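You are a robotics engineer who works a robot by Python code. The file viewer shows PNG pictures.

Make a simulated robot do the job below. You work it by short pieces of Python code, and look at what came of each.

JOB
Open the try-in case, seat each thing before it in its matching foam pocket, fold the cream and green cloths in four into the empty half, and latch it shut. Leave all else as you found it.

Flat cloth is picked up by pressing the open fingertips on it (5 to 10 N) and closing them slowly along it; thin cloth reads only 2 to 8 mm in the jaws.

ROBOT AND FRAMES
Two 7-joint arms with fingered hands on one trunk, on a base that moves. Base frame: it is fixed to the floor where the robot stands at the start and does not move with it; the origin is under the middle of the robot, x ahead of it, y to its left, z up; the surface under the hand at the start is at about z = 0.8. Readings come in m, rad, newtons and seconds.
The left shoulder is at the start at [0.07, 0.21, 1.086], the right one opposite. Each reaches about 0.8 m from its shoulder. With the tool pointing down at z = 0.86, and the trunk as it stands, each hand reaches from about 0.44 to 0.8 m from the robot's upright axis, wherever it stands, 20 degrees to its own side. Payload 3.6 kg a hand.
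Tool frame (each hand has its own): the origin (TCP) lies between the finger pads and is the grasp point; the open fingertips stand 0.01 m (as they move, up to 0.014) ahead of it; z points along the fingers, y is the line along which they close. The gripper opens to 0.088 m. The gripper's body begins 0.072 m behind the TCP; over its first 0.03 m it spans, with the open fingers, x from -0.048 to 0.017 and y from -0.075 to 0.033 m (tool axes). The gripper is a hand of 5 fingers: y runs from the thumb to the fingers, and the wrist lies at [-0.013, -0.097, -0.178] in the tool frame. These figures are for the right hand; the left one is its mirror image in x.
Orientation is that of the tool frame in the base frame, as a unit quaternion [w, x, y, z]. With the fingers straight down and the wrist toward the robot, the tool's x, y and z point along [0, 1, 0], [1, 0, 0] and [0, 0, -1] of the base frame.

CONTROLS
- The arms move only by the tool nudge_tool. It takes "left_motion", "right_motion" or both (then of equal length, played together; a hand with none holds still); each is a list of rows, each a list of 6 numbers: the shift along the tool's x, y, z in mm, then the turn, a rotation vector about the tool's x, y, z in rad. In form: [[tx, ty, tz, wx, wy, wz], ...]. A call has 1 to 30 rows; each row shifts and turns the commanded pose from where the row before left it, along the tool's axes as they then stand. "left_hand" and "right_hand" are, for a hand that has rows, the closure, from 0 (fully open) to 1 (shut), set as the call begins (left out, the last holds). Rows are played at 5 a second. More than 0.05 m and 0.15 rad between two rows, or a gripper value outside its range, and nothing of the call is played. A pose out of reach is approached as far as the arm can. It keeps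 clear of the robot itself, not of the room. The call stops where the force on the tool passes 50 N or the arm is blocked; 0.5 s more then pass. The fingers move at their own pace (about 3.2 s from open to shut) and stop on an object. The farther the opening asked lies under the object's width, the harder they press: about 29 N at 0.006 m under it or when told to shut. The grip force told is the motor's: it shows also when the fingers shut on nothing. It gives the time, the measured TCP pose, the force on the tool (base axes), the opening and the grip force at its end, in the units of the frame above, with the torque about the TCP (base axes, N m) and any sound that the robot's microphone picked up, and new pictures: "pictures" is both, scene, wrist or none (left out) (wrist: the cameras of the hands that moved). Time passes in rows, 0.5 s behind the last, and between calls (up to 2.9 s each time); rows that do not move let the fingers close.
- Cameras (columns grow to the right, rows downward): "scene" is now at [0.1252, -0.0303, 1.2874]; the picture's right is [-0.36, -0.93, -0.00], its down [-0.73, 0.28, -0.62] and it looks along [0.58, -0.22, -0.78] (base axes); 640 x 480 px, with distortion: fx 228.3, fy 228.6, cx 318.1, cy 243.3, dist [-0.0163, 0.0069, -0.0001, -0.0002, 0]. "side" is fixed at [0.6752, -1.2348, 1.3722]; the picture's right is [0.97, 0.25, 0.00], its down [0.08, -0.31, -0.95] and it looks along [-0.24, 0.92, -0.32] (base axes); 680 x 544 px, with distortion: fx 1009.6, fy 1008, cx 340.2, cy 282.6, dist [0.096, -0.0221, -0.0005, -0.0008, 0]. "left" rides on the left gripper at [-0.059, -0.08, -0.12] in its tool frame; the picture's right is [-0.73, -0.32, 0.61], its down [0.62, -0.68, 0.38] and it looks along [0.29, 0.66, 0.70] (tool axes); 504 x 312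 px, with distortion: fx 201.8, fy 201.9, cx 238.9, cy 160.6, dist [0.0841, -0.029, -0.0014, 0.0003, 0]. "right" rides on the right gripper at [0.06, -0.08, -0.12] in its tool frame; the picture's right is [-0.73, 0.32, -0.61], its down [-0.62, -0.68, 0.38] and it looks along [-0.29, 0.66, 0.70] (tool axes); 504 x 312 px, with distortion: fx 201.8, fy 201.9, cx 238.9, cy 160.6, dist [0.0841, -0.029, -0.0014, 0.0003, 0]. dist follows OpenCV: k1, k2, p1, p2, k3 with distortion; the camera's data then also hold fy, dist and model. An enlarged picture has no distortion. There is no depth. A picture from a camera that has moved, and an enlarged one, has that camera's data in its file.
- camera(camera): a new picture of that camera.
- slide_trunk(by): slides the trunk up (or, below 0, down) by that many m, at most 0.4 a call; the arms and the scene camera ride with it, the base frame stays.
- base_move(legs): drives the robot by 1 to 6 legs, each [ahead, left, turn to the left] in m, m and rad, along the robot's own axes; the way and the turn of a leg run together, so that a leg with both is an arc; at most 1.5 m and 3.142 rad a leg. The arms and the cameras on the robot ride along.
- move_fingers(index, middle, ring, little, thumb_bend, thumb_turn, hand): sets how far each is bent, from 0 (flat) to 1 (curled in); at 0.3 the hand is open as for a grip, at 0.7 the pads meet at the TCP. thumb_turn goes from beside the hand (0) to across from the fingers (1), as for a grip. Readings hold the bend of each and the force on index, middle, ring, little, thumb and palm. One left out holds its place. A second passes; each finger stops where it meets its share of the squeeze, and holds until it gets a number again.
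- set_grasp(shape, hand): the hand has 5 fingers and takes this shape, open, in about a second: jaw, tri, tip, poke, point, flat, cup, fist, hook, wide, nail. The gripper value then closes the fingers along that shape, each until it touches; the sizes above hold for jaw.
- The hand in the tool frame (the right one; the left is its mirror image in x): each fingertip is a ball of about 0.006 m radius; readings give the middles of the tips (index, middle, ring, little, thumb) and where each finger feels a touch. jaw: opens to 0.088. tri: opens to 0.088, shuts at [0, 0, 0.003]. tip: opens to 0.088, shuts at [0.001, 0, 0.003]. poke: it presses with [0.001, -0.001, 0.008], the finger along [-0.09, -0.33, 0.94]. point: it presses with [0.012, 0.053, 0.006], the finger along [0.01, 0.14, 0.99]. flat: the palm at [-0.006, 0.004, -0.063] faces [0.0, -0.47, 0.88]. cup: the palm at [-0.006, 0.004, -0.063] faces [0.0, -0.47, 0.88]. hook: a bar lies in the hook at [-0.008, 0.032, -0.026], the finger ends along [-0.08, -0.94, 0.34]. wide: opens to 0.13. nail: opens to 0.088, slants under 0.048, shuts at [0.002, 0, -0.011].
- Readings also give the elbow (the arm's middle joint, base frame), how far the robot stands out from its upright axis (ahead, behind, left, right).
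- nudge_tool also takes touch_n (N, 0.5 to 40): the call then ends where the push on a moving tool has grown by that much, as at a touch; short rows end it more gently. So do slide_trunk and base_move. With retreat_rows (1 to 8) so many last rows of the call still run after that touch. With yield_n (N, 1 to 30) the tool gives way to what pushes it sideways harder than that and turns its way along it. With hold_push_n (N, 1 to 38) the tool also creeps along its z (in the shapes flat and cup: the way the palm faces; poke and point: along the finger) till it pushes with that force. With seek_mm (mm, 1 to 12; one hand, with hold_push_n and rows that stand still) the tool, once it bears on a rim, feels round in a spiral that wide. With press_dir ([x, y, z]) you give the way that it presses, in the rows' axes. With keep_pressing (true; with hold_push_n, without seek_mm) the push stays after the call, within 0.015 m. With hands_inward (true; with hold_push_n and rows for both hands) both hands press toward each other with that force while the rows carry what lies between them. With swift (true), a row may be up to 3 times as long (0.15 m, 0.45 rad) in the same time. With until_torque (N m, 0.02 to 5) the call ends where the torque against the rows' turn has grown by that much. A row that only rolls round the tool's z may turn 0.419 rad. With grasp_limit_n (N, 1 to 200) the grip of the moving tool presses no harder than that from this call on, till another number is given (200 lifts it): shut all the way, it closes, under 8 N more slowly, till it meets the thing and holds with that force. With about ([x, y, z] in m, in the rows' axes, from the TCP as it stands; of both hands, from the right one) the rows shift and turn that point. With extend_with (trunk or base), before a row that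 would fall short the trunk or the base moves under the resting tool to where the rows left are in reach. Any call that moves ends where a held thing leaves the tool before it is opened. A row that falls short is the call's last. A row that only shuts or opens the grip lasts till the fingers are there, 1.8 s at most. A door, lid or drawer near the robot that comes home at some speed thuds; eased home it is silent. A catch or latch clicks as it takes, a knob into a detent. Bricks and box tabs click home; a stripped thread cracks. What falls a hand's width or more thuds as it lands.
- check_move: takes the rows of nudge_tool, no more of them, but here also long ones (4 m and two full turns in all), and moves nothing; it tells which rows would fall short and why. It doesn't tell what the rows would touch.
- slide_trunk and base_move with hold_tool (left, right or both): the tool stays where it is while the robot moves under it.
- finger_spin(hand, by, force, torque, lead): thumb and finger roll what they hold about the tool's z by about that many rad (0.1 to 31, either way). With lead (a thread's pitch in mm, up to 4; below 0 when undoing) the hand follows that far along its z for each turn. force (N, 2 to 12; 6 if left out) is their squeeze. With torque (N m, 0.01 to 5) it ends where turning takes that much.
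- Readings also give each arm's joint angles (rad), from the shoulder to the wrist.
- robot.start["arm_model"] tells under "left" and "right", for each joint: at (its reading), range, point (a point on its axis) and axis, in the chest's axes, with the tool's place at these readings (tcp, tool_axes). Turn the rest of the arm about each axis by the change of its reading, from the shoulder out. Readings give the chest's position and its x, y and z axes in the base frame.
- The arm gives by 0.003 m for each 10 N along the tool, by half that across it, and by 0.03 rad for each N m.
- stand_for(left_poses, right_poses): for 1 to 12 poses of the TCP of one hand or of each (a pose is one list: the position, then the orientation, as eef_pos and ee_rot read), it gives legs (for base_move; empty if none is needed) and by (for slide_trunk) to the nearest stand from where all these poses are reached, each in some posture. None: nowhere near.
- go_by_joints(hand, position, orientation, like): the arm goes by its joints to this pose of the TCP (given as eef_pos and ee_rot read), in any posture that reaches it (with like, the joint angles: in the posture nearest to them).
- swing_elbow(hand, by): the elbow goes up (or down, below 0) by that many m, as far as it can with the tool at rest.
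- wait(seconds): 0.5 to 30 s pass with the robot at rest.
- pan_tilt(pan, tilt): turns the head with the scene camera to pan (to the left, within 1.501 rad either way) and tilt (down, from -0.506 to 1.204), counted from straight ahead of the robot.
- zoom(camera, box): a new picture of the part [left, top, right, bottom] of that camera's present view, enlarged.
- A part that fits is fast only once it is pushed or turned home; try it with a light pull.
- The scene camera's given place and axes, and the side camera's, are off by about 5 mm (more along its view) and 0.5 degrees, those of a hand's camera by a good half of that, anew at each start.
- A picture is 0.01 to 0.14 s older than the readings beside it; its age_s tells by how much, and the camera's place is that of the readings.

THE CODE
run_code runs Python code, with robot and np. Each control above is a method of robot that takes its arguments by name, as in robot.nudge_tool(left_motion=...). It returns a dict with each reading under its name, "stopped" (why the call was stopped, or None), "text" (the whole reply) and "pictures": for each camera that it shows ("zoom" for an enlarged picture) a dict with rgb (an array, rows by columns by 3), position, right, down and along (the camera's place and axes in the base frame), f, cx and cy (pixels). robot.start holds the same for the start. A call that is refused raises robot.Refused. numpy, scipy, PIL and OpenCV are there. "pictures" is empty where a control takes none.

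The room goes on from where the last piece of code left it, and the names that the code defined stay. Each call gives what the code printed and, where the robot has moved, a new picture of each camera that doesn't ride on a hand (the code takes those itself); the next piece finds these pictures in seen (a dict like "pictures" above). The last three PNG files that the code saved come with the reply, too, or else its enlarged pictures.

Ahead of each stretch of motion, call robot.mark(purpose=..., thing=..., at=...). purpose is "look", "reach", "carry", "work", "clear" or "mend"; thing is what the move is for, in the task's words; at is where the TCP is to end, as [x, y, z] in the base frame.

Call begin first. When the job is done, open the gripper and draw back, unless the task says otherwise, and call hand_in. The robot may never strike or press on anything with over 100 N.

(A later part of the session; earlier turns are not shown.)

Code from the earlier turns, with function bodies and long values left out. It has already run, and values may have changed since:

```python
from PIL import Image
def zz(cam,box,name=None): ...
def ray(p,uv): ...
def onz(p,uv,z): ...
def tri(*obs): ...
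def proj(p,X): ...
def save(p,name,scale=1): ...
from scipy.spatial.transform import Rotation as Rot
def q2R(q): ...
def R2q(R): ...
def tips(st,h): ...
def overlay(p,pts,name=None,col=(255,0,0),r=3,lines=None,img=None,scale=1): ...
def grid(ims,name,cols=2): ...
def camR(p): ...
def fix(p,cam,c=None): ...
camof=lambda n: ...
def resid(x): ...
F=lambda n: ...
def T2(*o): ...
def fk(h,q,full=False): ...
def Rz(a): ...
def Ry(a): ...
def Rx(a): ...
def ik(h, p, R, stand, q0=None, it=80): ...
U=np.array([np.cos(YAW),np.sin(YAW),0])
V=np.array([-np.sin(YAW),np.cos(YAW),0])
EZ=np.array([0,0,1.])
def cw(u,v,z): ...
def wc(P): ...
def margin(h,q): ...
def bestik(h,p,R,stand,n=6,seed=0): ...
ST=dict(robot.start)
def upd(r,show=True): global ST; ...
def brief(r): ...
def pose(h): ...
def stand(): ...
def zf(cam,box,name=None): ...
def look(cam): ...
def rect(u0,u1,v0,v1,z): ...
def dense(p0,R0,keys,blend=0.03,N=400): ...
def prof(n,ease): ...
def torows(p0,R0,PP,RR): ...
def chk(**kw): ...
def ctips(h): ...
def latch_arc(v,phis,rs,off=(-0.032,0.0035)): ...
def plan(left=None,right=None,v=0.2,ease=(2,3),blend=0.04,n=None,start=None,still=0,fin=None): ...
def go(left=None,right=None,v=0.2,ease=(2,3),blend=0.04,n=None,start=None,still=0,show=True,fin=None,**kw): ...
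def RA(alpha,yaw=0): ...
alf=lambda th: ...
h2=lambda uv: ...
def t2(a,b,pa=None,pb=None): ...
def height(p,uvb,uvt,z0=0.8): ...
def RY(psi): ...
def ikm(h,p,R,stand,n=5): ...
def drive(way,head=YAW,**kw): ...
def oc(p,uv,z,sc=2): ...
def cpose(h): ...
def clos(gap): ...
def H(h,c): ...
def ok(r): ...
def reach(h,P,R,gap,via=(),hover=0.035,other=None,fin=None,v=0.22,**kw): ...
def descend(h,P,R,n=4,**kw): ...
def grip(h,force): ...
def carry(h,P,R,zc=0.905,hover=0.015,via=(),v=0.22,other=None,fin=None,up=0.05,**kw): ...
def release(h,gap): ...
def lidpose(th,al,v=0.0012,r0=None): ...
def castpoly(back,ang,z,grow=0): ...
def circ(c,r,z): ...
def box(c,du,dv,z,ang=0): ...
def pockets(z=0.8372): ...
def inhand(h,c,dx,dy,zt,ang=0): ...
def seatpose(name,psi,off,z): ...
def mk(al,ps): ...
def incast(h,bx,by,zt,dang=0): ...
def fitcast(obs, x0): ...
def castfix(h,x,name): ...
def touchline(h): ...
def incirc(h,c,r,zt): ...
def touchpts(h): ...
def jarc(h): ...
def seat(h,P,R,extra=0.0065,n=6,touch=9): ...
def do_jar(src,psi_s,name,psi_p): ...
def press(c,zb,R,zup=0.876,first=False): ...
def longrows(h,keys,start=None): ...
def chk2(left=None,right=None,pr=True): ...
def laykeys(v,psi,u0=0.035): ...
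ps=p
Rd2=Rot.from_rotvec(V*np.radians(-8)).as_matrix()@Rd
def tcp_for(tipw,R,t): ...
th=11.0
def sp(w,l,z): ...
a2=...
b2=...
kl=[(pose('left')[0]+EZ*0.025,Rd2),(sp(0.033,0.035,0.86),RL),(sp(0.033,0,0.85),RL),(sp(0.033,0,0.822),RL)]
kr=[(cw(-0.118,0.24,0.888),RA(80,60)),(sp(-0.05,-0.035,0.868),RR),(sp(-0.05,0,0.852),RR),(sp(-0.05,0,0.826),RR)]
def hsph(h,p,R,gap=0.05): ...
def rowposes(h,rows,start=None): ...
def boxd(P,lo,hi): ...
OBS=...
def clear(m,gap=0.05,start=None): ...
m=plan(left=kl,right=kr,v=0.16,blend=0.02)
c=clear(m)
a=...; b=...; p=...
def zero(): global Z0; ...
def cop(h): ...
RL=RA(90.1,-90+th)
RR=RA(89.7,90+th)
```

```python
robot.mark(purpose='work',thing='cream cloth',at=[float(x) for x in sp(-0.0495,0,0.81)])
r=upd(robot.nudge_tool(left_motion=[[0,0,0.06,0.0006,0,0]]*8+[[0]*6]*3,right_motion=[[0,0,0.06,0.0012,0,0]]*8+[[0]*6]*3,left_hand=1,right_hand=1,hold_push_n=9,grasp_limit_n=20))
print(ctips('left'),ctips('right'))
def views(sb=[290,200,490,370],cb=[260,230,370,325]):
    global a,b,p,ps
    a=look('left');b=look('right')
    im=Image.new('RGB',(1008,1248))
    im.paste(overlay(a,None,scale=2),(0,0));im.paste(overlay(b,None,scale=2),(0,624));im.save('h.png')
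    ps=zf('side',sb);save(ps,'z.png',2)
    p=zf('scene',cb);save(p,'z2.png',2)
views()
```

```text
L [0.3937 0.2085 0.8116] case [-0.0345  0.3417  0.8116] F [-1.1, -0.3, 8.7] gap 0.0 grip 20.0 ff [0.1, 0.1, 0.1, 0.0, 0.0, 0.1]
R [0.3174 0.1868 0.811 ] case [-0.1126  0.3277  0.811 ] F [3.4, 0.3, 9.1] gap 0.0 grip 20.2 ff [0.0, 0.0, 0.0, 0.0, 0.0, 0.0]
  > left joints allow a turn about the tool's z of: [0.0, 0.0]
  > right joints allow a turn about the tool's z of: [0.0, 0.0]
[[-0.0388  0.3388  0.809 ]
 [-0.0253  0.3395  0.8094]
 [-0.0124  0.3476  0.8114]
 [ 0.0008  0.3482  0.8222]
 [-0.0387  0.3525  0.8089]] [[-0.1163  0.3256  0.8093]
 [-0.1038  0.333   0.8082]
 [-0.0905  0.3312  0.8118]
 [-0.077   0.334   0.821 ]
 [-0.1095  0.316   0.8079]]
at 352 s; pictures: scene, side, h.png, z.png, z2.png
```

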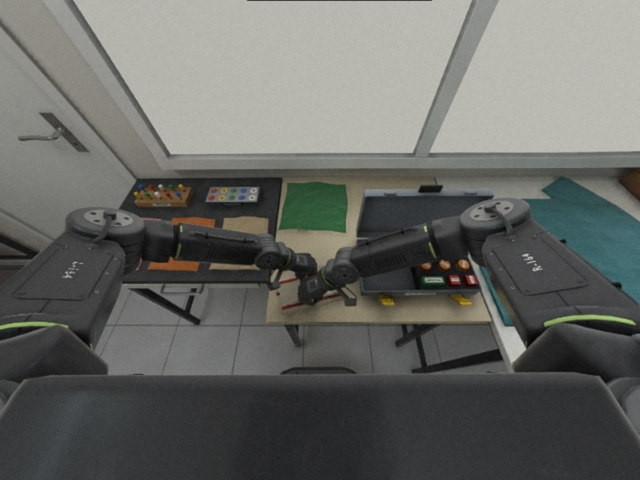

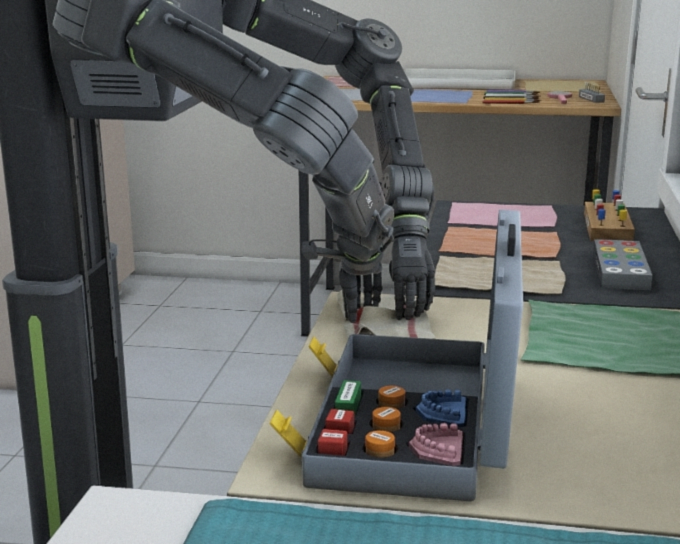

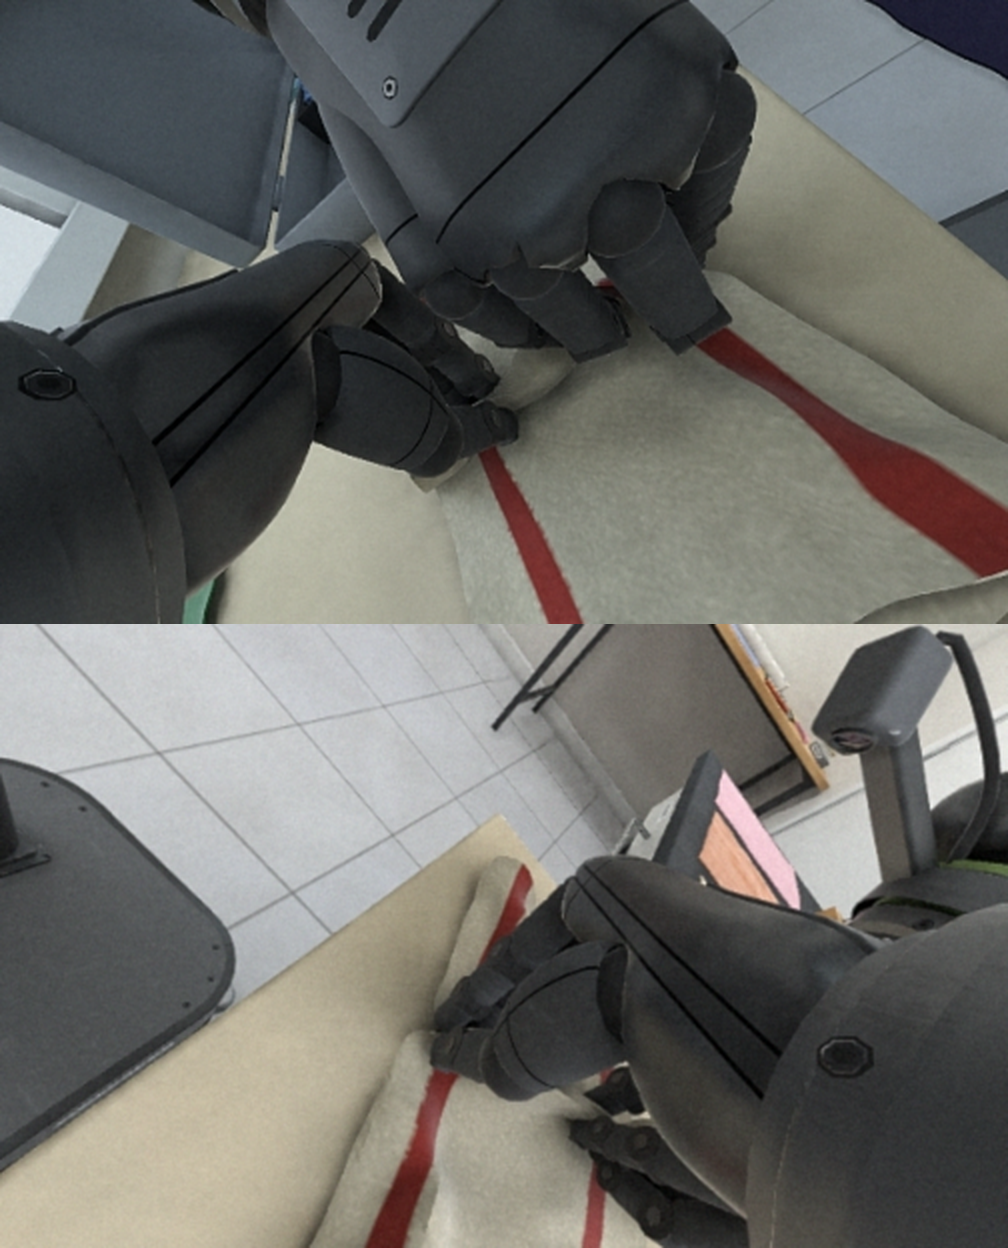

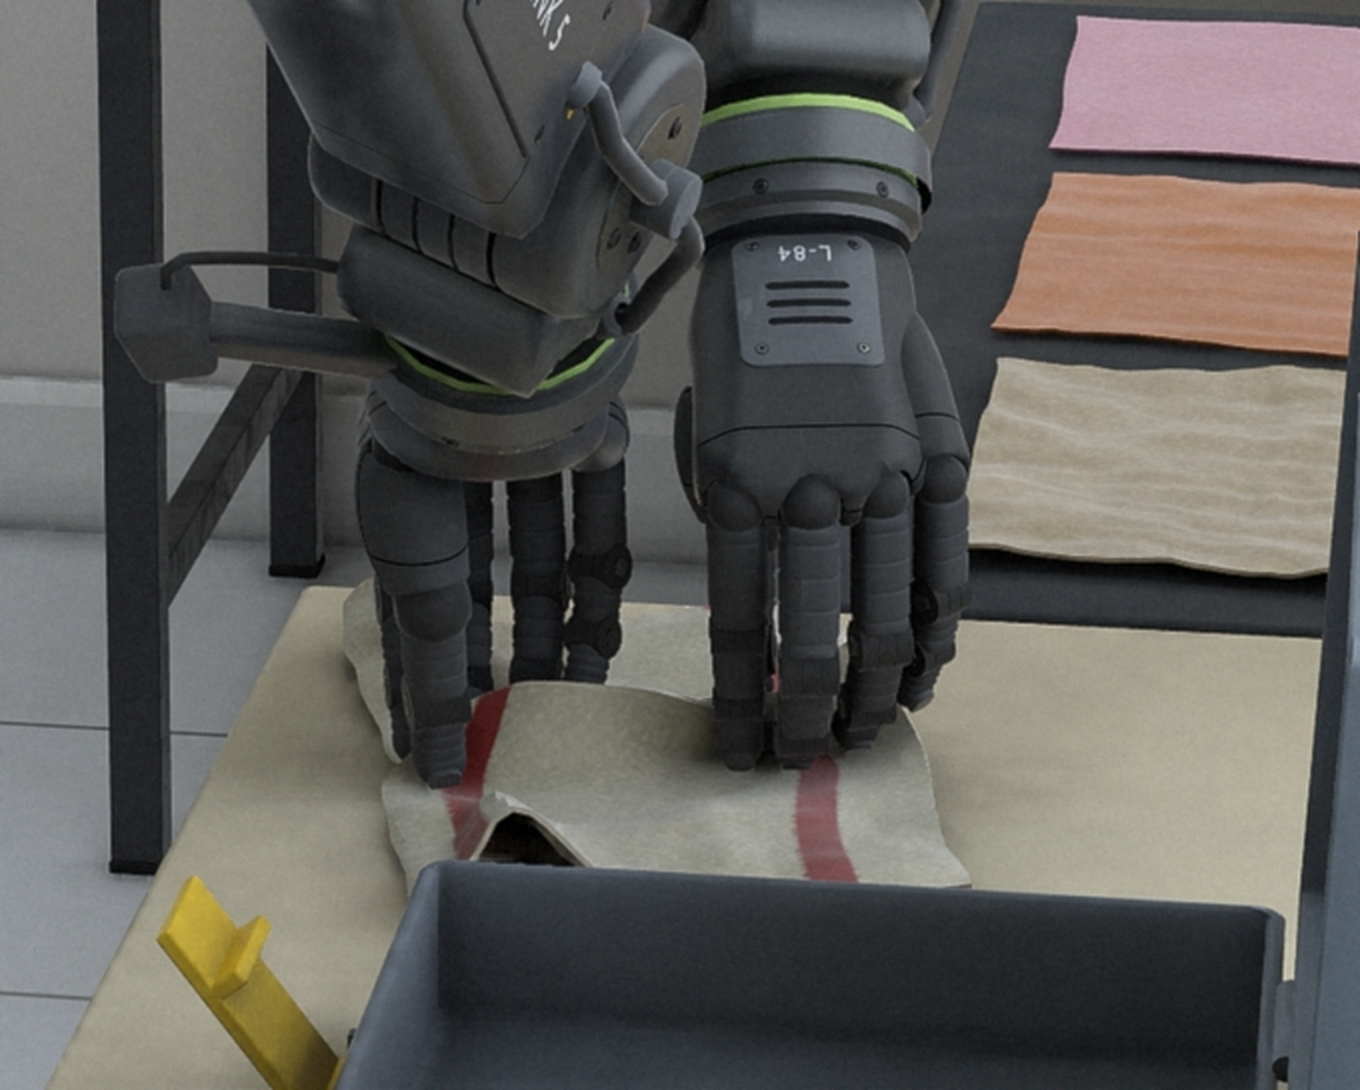

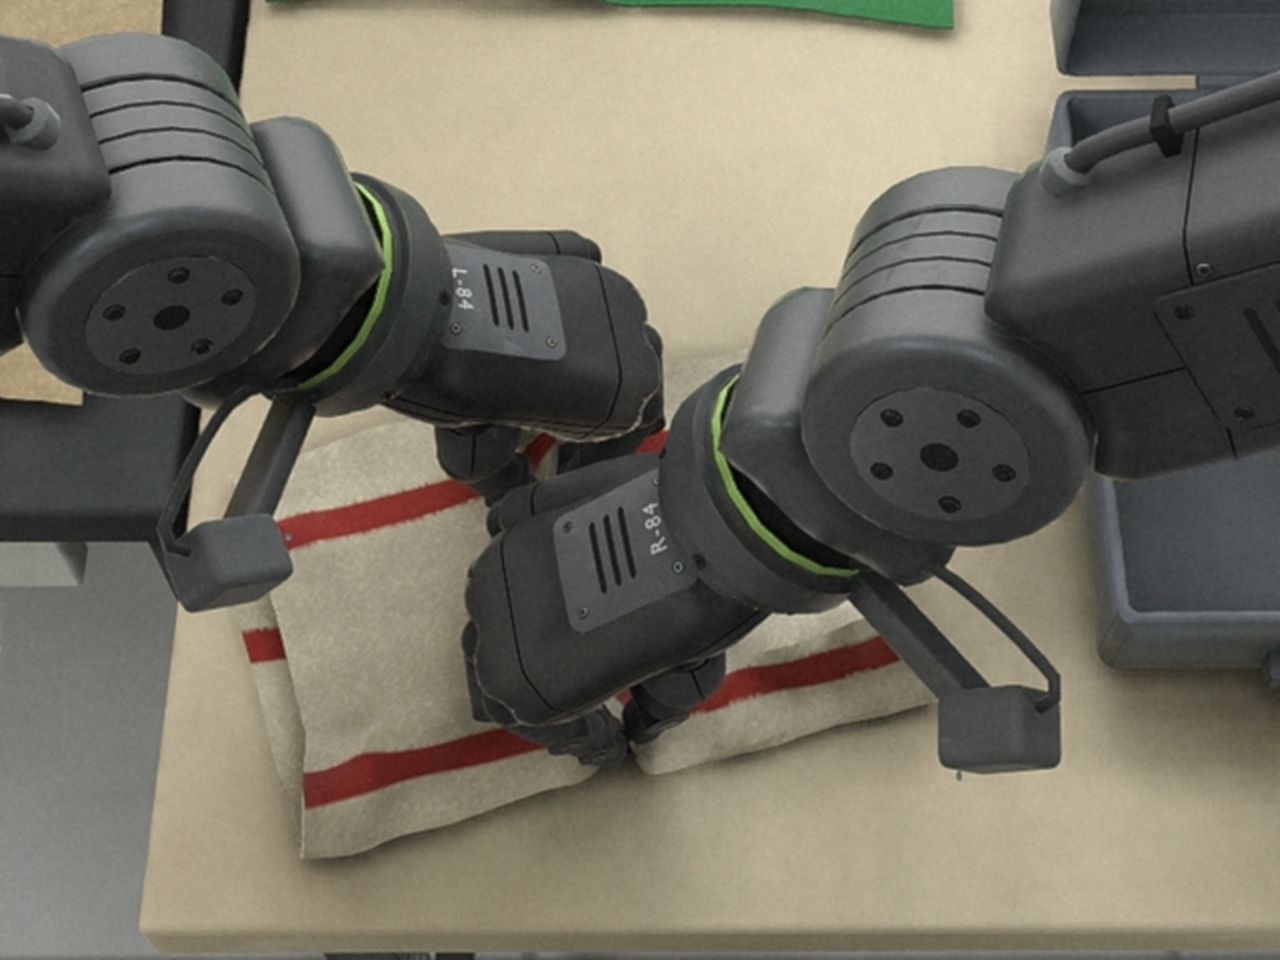

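```python
SPC=0.0805
def pair(u,v,z,ang=0,s=None,lean=0):
    s=s or SPC;e=np.array([np.cos(np.radians(ang)),np.sin(np.radians(ang))])*s/2
    return (cw(u+e[0],v+e[1],z),RA(90+lean,-90+ang)),(cw(u-e[0],v-e[1],z),RA(90-lean,90+ang))
def pairs(L): 
    K=[pair(*x) for x in L];return dict(left=[k[0] for k in K],right=[k[1] for k in K])
K=pairs([(-0.0735,0.3347,0.85,10.3),(-0.06,0.33,0.91,7),(-0.016,0.30,0.962,0)])
r=chk(**K,v=0.1);c=clear(plan(**K,v=0.1),0)
if 'every row' in r['text'] and c>0.005:
    robot.mark(purpose='carry',thing='cream cloth',at=[float(x) for x in cw(-0.056,0.04,0.825)])
    go(**K,v=0.1)
views([290,200,490,370],[260,200,380,310])
```

```text
12 rows: every row is in reach
left fingertips at the last pose, as now bent (base frame): [[0.452, 0.171, 0.958], [0.466, 0.173, 0.957], [0.48, 0.177, 0.961], [0.493, 0.177, 0.971], [0.454, 0.184, 0.958]]
right fingertips at the last pose, as now bent (base frame): [[0.372, 0.163, 0.959], [0.385, 0.17, 0.958], [0.399, 0.166, 0.961], [0.412, 0.169, 0.971], [0.379, 0.153, 0.958]]
clearance mm: {'hands': (10, 0)}
L [0.4569 0.1733 0.9611] case [0.0248 0.3003 0.9611] F [-0.3, -0.5, -0.8] gap 0.0 grip 20.3 ff [0.0, 0.1, 0.1, 0.0, 0.0, 0.0]
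R [0.3764 0.1646 0.9606] case [-0.0562  0.2997  0.9606] F [0.1, -0.3, -0.7] gap 0.0 grip 20.4 ff [0.1, 0.0, 0.0, 0.0, 0.0, 0.1]
  > left joints allow a turn about the tool's z of: [1.222, -0.175]
  > right joints allow a turn about the tool's z of: [0.0, -1.222]
  err left [ 0.5284  0.3799 -0.9   ] mm  q [1.424, 0.48, -1.826, 1.576, 1.833, -0.691, -0.667]
  err right [ 0.1234 -0.255  -1.4   ] mm  q [1.525, 0.597, -1.998, 1.93, 1.6, -0.538, -0.363]
at 356 s; pictures: scene, side, h.png, z.png, z2.png
```

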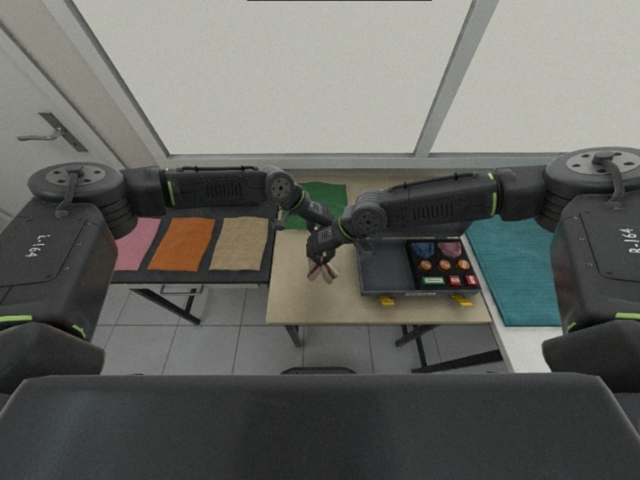

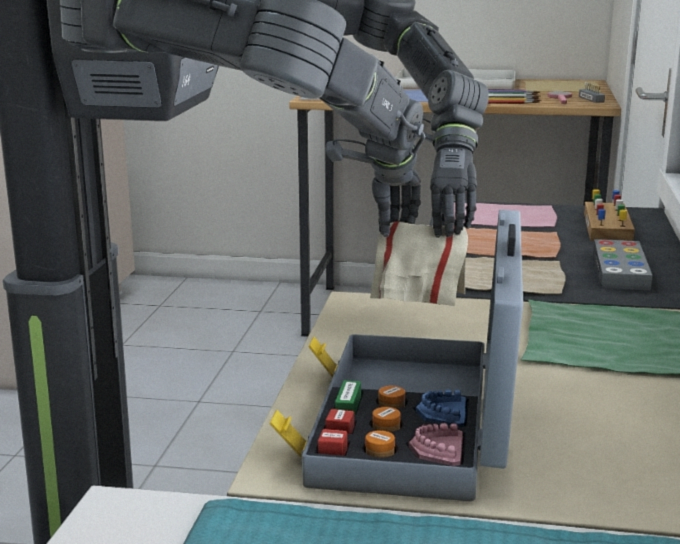

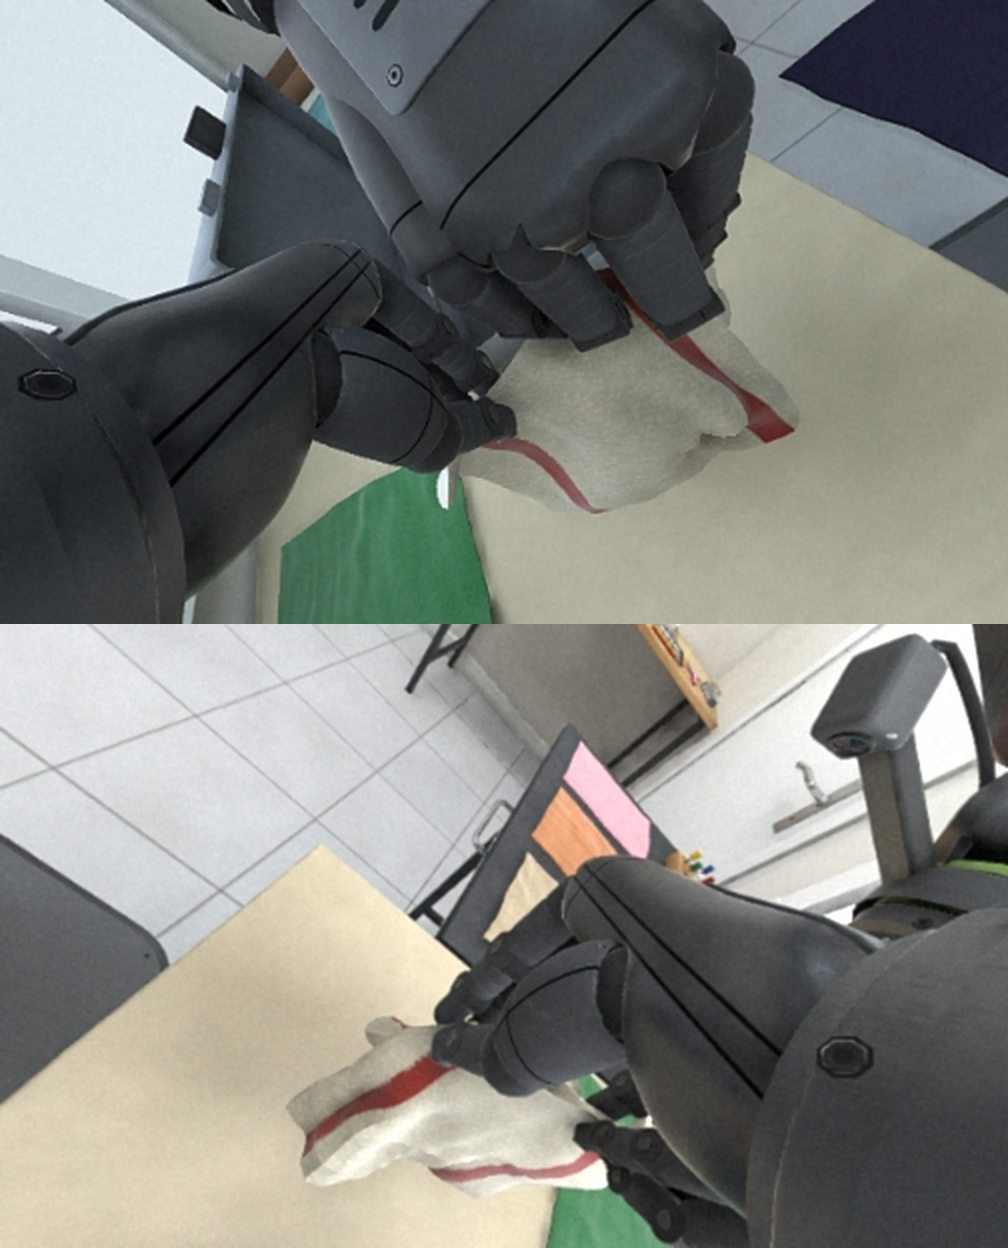

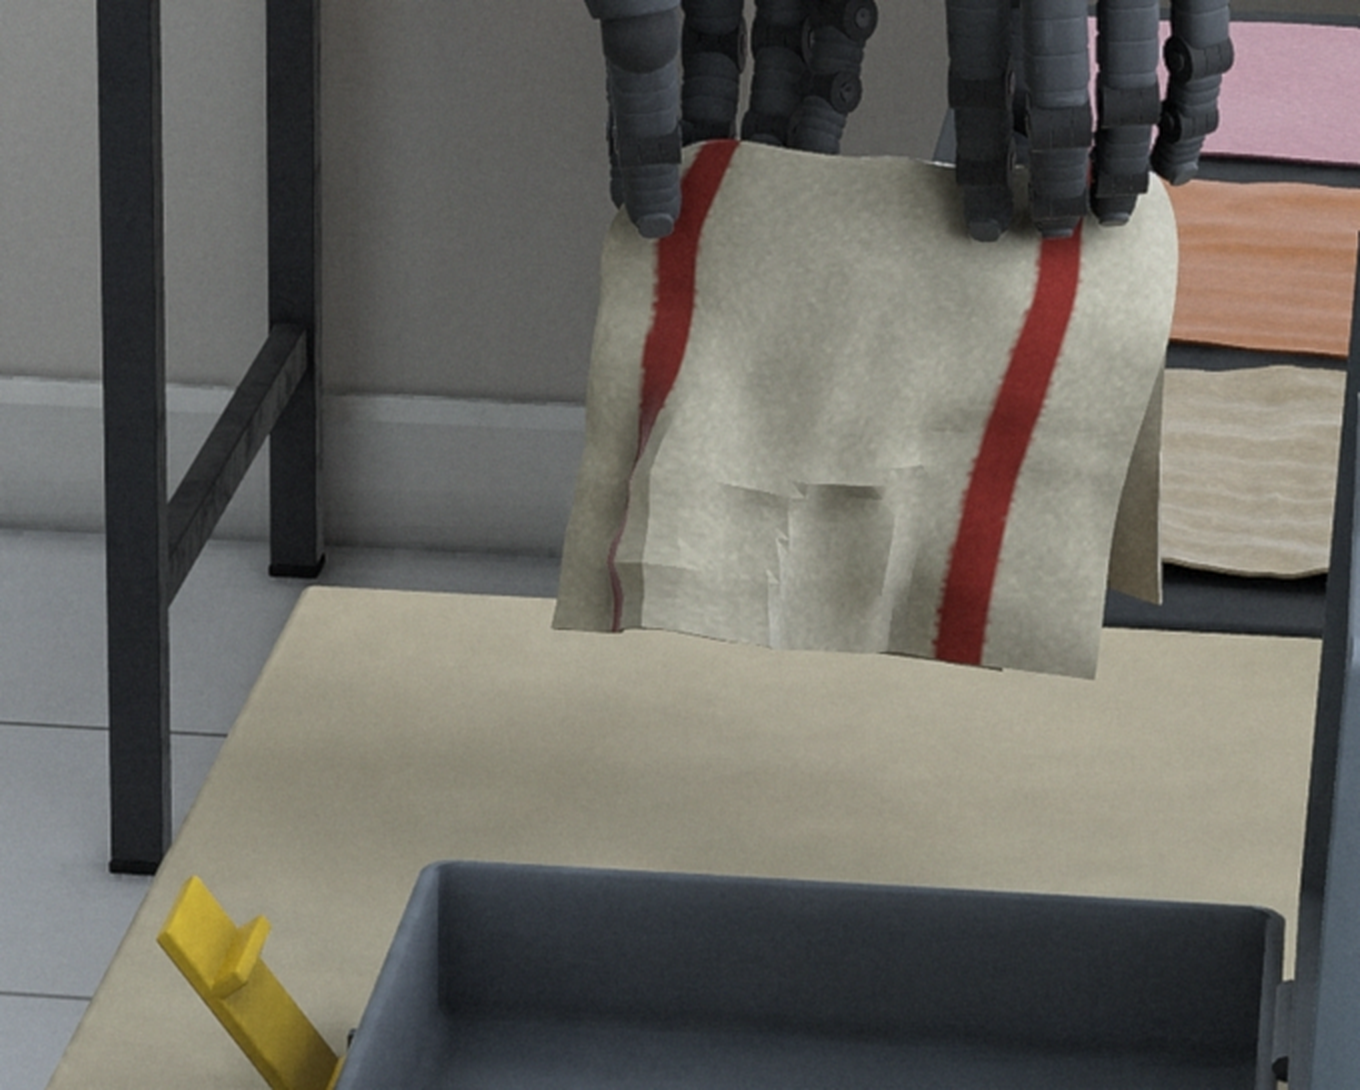

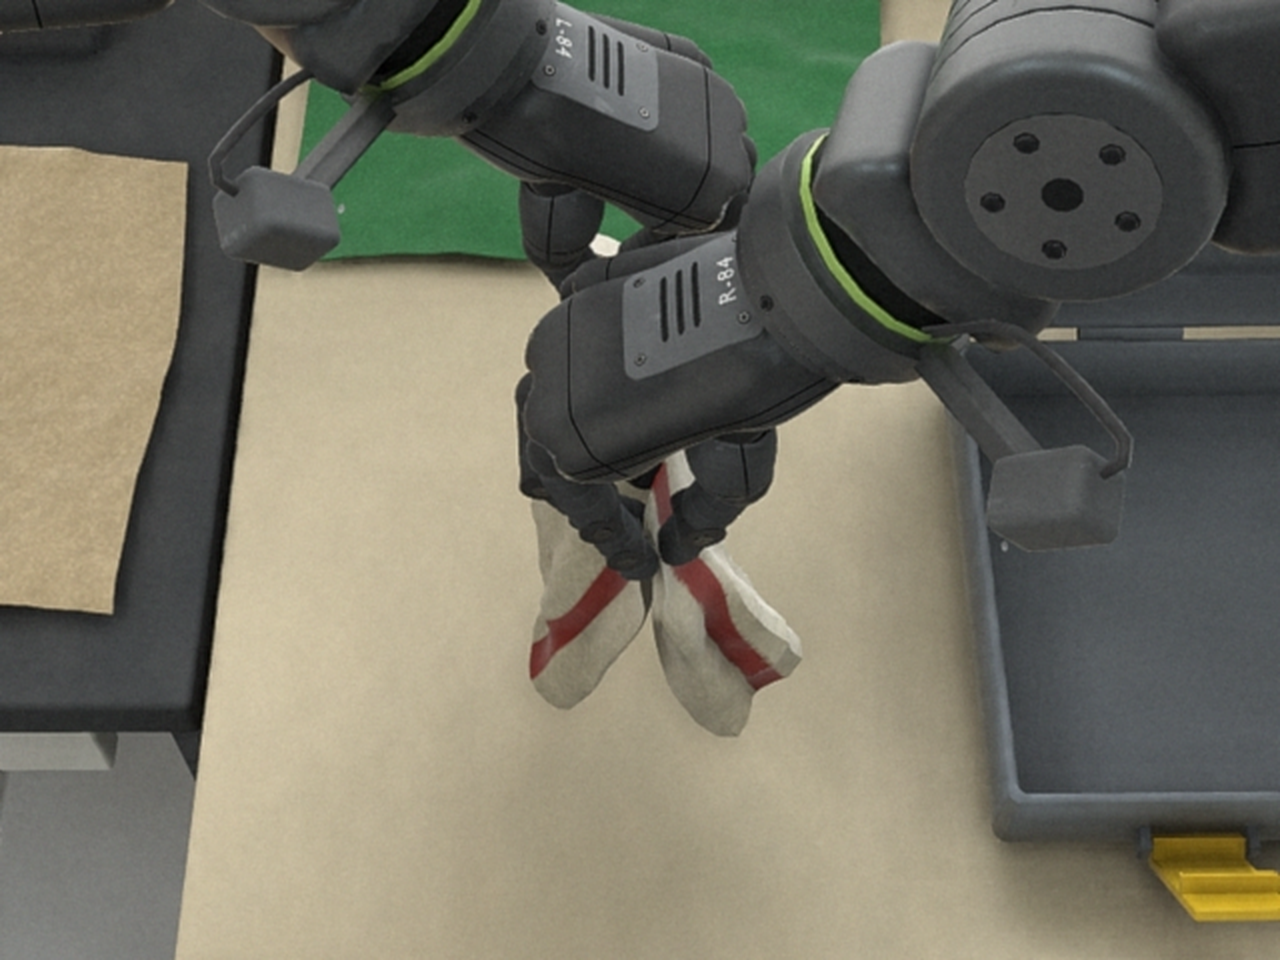

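```python
def s2(uv): return ((uv[0]+.5)/2-.5,(uv[1]+.5)/2-.5)
def onv(p,uv,v):
    A=wc(onz(p,s2(uv),0.8));B=wc(p['position']);t=(v-B[1])/(A[1]-B[1]);return B+t*(A-B)
for nm,uv,v in[('near R',(553,628),0.275),('far R',(1096,679),0.28),('far L',(1161,603),0.32),('ridge far',(1178,240),0.30)]: print(nm,onv(ps,uv,v))
for nm,uv in[('near R',(738,735)),('pleat R',(801,660)),('near L',(570,709)),('L outer',(530,670))]: print(nm,oc(p,uv,0.862))
```

```text
near R [-0.0771  0.275   0.8603]
far R [0.0483 0.28   0.8522]
far L [0.0614 0.32   0.8573]
ridge far [0.0629 0.3    0.9522]
near R [-0.0768  0.2688]
pleat R [-0.0501  0.2463]
near L [-0.0669  0.3244]
L outer [-0.0526  0.3379]
at 356 s; pictures: none, as the robot has not moved
```

```python
UC=-0.014
LAY=[(UC,0.205,0.932),(UC,0.15,0.914),(UC,0.10,0.884),(UC,0.062,0.85),(UC,0.04,0.826)]
def sh(L,d): return [(x[0],x[1]+d,*x[2:]) for x in L]
def shk(K,d,du=0): return [(k[0]+V*d-U*du,k[1]) for k in K]
for d in(0.06,0.08,0.10,0.12):
    K=pairs(sh([(UC,0.30-d,0.961)]+LAY+[(UC,0.04,0.90)],d));print('d',d);chk2(**K)
    # green: drag, pinch 1, lay, pinch 2
    gl=[(cw(0.05,0.25,0.93),RA(80,-50)),(cw(0.185,0.325,0.87),RA(88,-15)),(cw(0.185,0.325,0.81),RA(90,-15)),(cw(-0.08,0.325,0.81),RA(90,-15)),(cw(0.0,0.41,0.85),RY(-3)),(cw(0.0,0.41,0.81),RY(-3)),(cw(0.05,0.41,0.925),RA(86,-3))]+laykeys(0.41,-3,0.05)+[pair(-0.03,0.36,0.87)[0],pair(-0.03,0.325,0.81)[0],pair(-0.03,0.325,0.96)[0]]
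    gr=[(cw(-0.07,0.05,0.93),RA(85,60))]*4+[(cw(0.0,0.23,0.89),RY(3)),(cw(0.0,0.23,0.81),RY(3)),(cw(0.05,0.23,0.925),RA(86,3))]+laykeys(0.23,3,0.05)+[pair(-0.03,0.28,0.87)[1],pair(-0.03,0.325,0.81)[1],pair(-0.03,0.325,0.96)[1]]
    for nm,k in(('left',gl),('right',gr)):
        try:
            for part in(k[:7],k[6:]): chk2(**{nm:shk(part,d)})
        except robot.Refused as e: print(e)
```

```text
d 0.06
    left hand would fall short: row 6 (row 6: the arm is stretched; short by 0.011 m and 0.0 rad; the last pose is in reach with the trunk moved by -0.2 m; with extend_with the robot looks for a place from which the rows are in reach)
    every row is in reach
    every row is in reach
    every row is in reach
    every row is in reach
d 0.08
    every row is in reach
    every row is in reach
    every row is in reach
    every row is in reach
    every row is in reach
d 0.1
    every row is in reach
    every row is in reach
    every row is in reach
    every row is in reach
    right hand would fall short: row 9 (row 9: the arm would meet the other arm; short by 0.049 m and 0.0 rad; another posture of the arm reaches the last pose; with extend_with the robot looks for a place from which the rows are in reach)
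d 0.12
    every row is in reach
    every row is in reach
    every row is in reach
    every row is in reach
    right hand would fall short: row 9 (row 9: the arm would meet the other arm; short by 0.075 m and 0.0 rad; the last pose is in reach with the trunk moved by -0.05 m; with extend_with the robot looks for a place from which the rows are in reach)
at 356 s; pictures: scene, side
```

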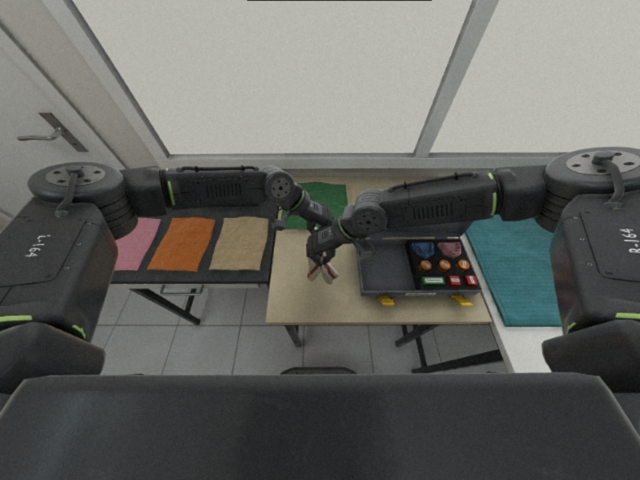

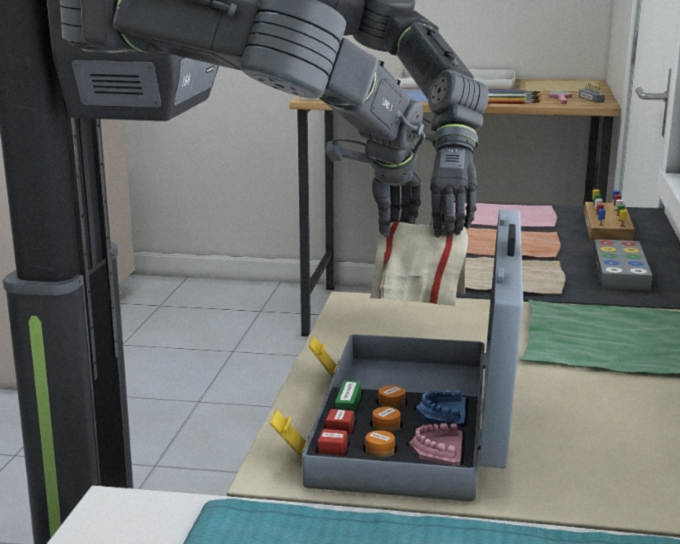

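```python
robot.mark(purpose='carry',thing='cream cloth',at=[float(x) for x in cw(-0.054,0.04,0.826)])
drive([(-0.456,0.215)])
LAY=[(UC,0.175,0.925),(UC,0.14,0.908),(UC,0.10,0.882),(UC,0.062,0.85),(UC,0.04,0.827)]
K=pairs(LAY)
r=chk(**K,v=0.08,blend=0.02);c=clear(plan(**K,v=0.08,blend=0.02),0)
```

```text
L [0.4691 0.0774 0.9609] case [0.0273 0.2037 0.9609] F [-0.9, 0.0, -1.1] gap 0.0 grip 20.1 ff [0.1, 0.0, 0.0, 0.1, 0.0, 0.0]
R [0.3887 0.0682 0.9609] case [-0.0536  0.2026  0.9609] F [0.6, -0.4, -0.1] gap 0.0 grip 19.9 ff [0.0, 0.1, 0.0, 0.0, 0.1, 0.0]
base [-0.4538  0.2136  0.    ] 0.102 [-0.0097, 0.036, 1.2847]
16 rows: every row is in reach
left fingertips at the last pose, as now bent (base frame): [[0.48, -0.087, 0.823], [0.494, -0.083, 0.824], [0.507, -0.08, 0.827], [0.52, -0.08, 0.837], [0.482, -0.075, 0.824]]
right fingertips at the last pose, as now bent (base frame): [[0.399, -0.092, 0.825], [0.413, -0.088, 0.825], [0.428, -0.092, 0.828], [0.44, -0.088, 0.838], [0.405, -0.102, 0.825]]
clearance mm: {'hands': (10, 0), 'l-lid': (10, 14), 'l-wB': (20, 15), 'l-foam': (15, 15), 'l-things': (16, 15), 'r-wF': (22, 14), 'r-foam': (13, 15), 'r-things': (10, 15), 'r-latch': (28, 10)}
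at 358 s; pictures: scene, side
```

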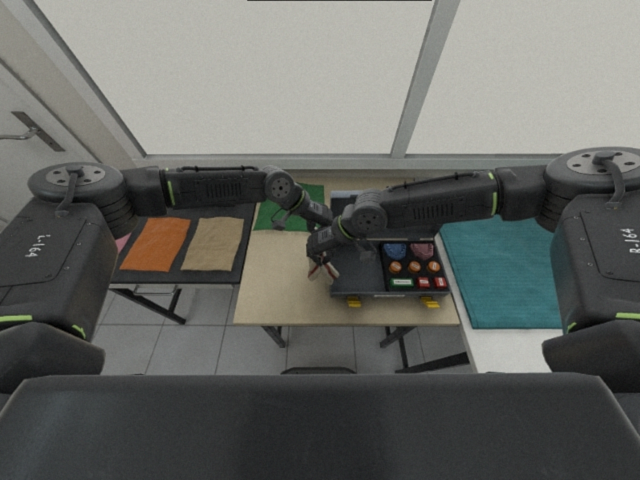

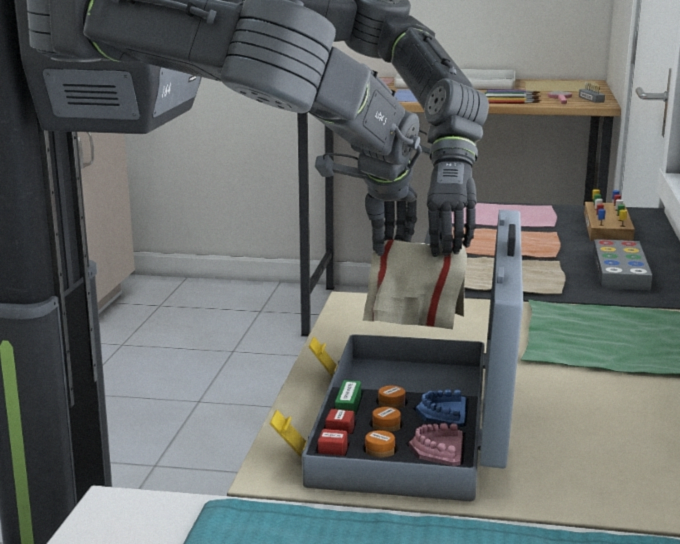

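```python
LAY=[(UC,0.228,0.948),(UC,0.228,0.921),(UC,0.16,0.915),(UC,0.105,0.885),(UC,0.064,0.85),(UC,0.042,0.828)]
K=pairs(LAY)
r=chk(**K,v=0.08,blend=0.02);c=clear(plan(**K,v=0.08,blend=0.02),0)
if 'every row' in r['text'] and c>0.006:
    go(**K,v=0.08,blend=0.02)
views([290,260,500,428],[300,215,420,315])
```

```text
20 rows: every row is in reach
left fingertips at the last pose, as now bent (base frame): [[0.479, -0.085, 0.824], [0.494, -0.082, 0.825], [0.507, -0.078, 0.828], [0.52, -0.078, 0.838], [0.481, -0.073, 0.825]]
right fingertips at the last pose, as now bent (base frame): [[0.399, -0.09, 0.826], [0.413, -0.086, 0.826], [0.427, -0.09, 0.829], [0.44, -0.087, 0.839], [0.405, -0.1, 0.826]]
clearance mm: {'hands': (10, 0), 'l-lid': (10, 17), 'l-wB': (20, 19), 'l-foam': (17, 19), 'l-things': (19, 19), 'r-wF': (22, 18), 'r-foam': (15, 19), 'r-things': (12, 19), 'r-latch': (27, 14)}
L [ 0.4844 -0.0815  0.8284] case [0.0266 0.0441 0.8284] F [-0.5, -0.7, -0.5] gap 0.0 grip 20.1 ff [0.0, 0.0, 0.0, 0.0, 0.0, 0.0]
R [ 0.4042 -0.0907  0.8287] case [-0.0541  0.0429  0.8287] F [0.4, 0.1, 0.8] gap 0.0 grip 20.0 ff [0.2, 0.0, 0.0, 0.1, 0.0, 0.1]
  > left joints allow a turn about the tool's z of: [0.175, -0.175]
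  > right joints allow a turn about the tool's z of: [0.175, -1.222]
  err left [0.19   2.0814 0.4   ] mm  q [1.038, -0.15, -1.689, 0.737, 1.775, -0.677, -0.935]
  err right [0.0849 0.9465 0.7   ] mm  q [1.145, 0.909, -1.918, 1.676, 1.93, -0.527, -1.218]
at 364 s; pictures: scene, side, h.png, z.png, z2.png
```

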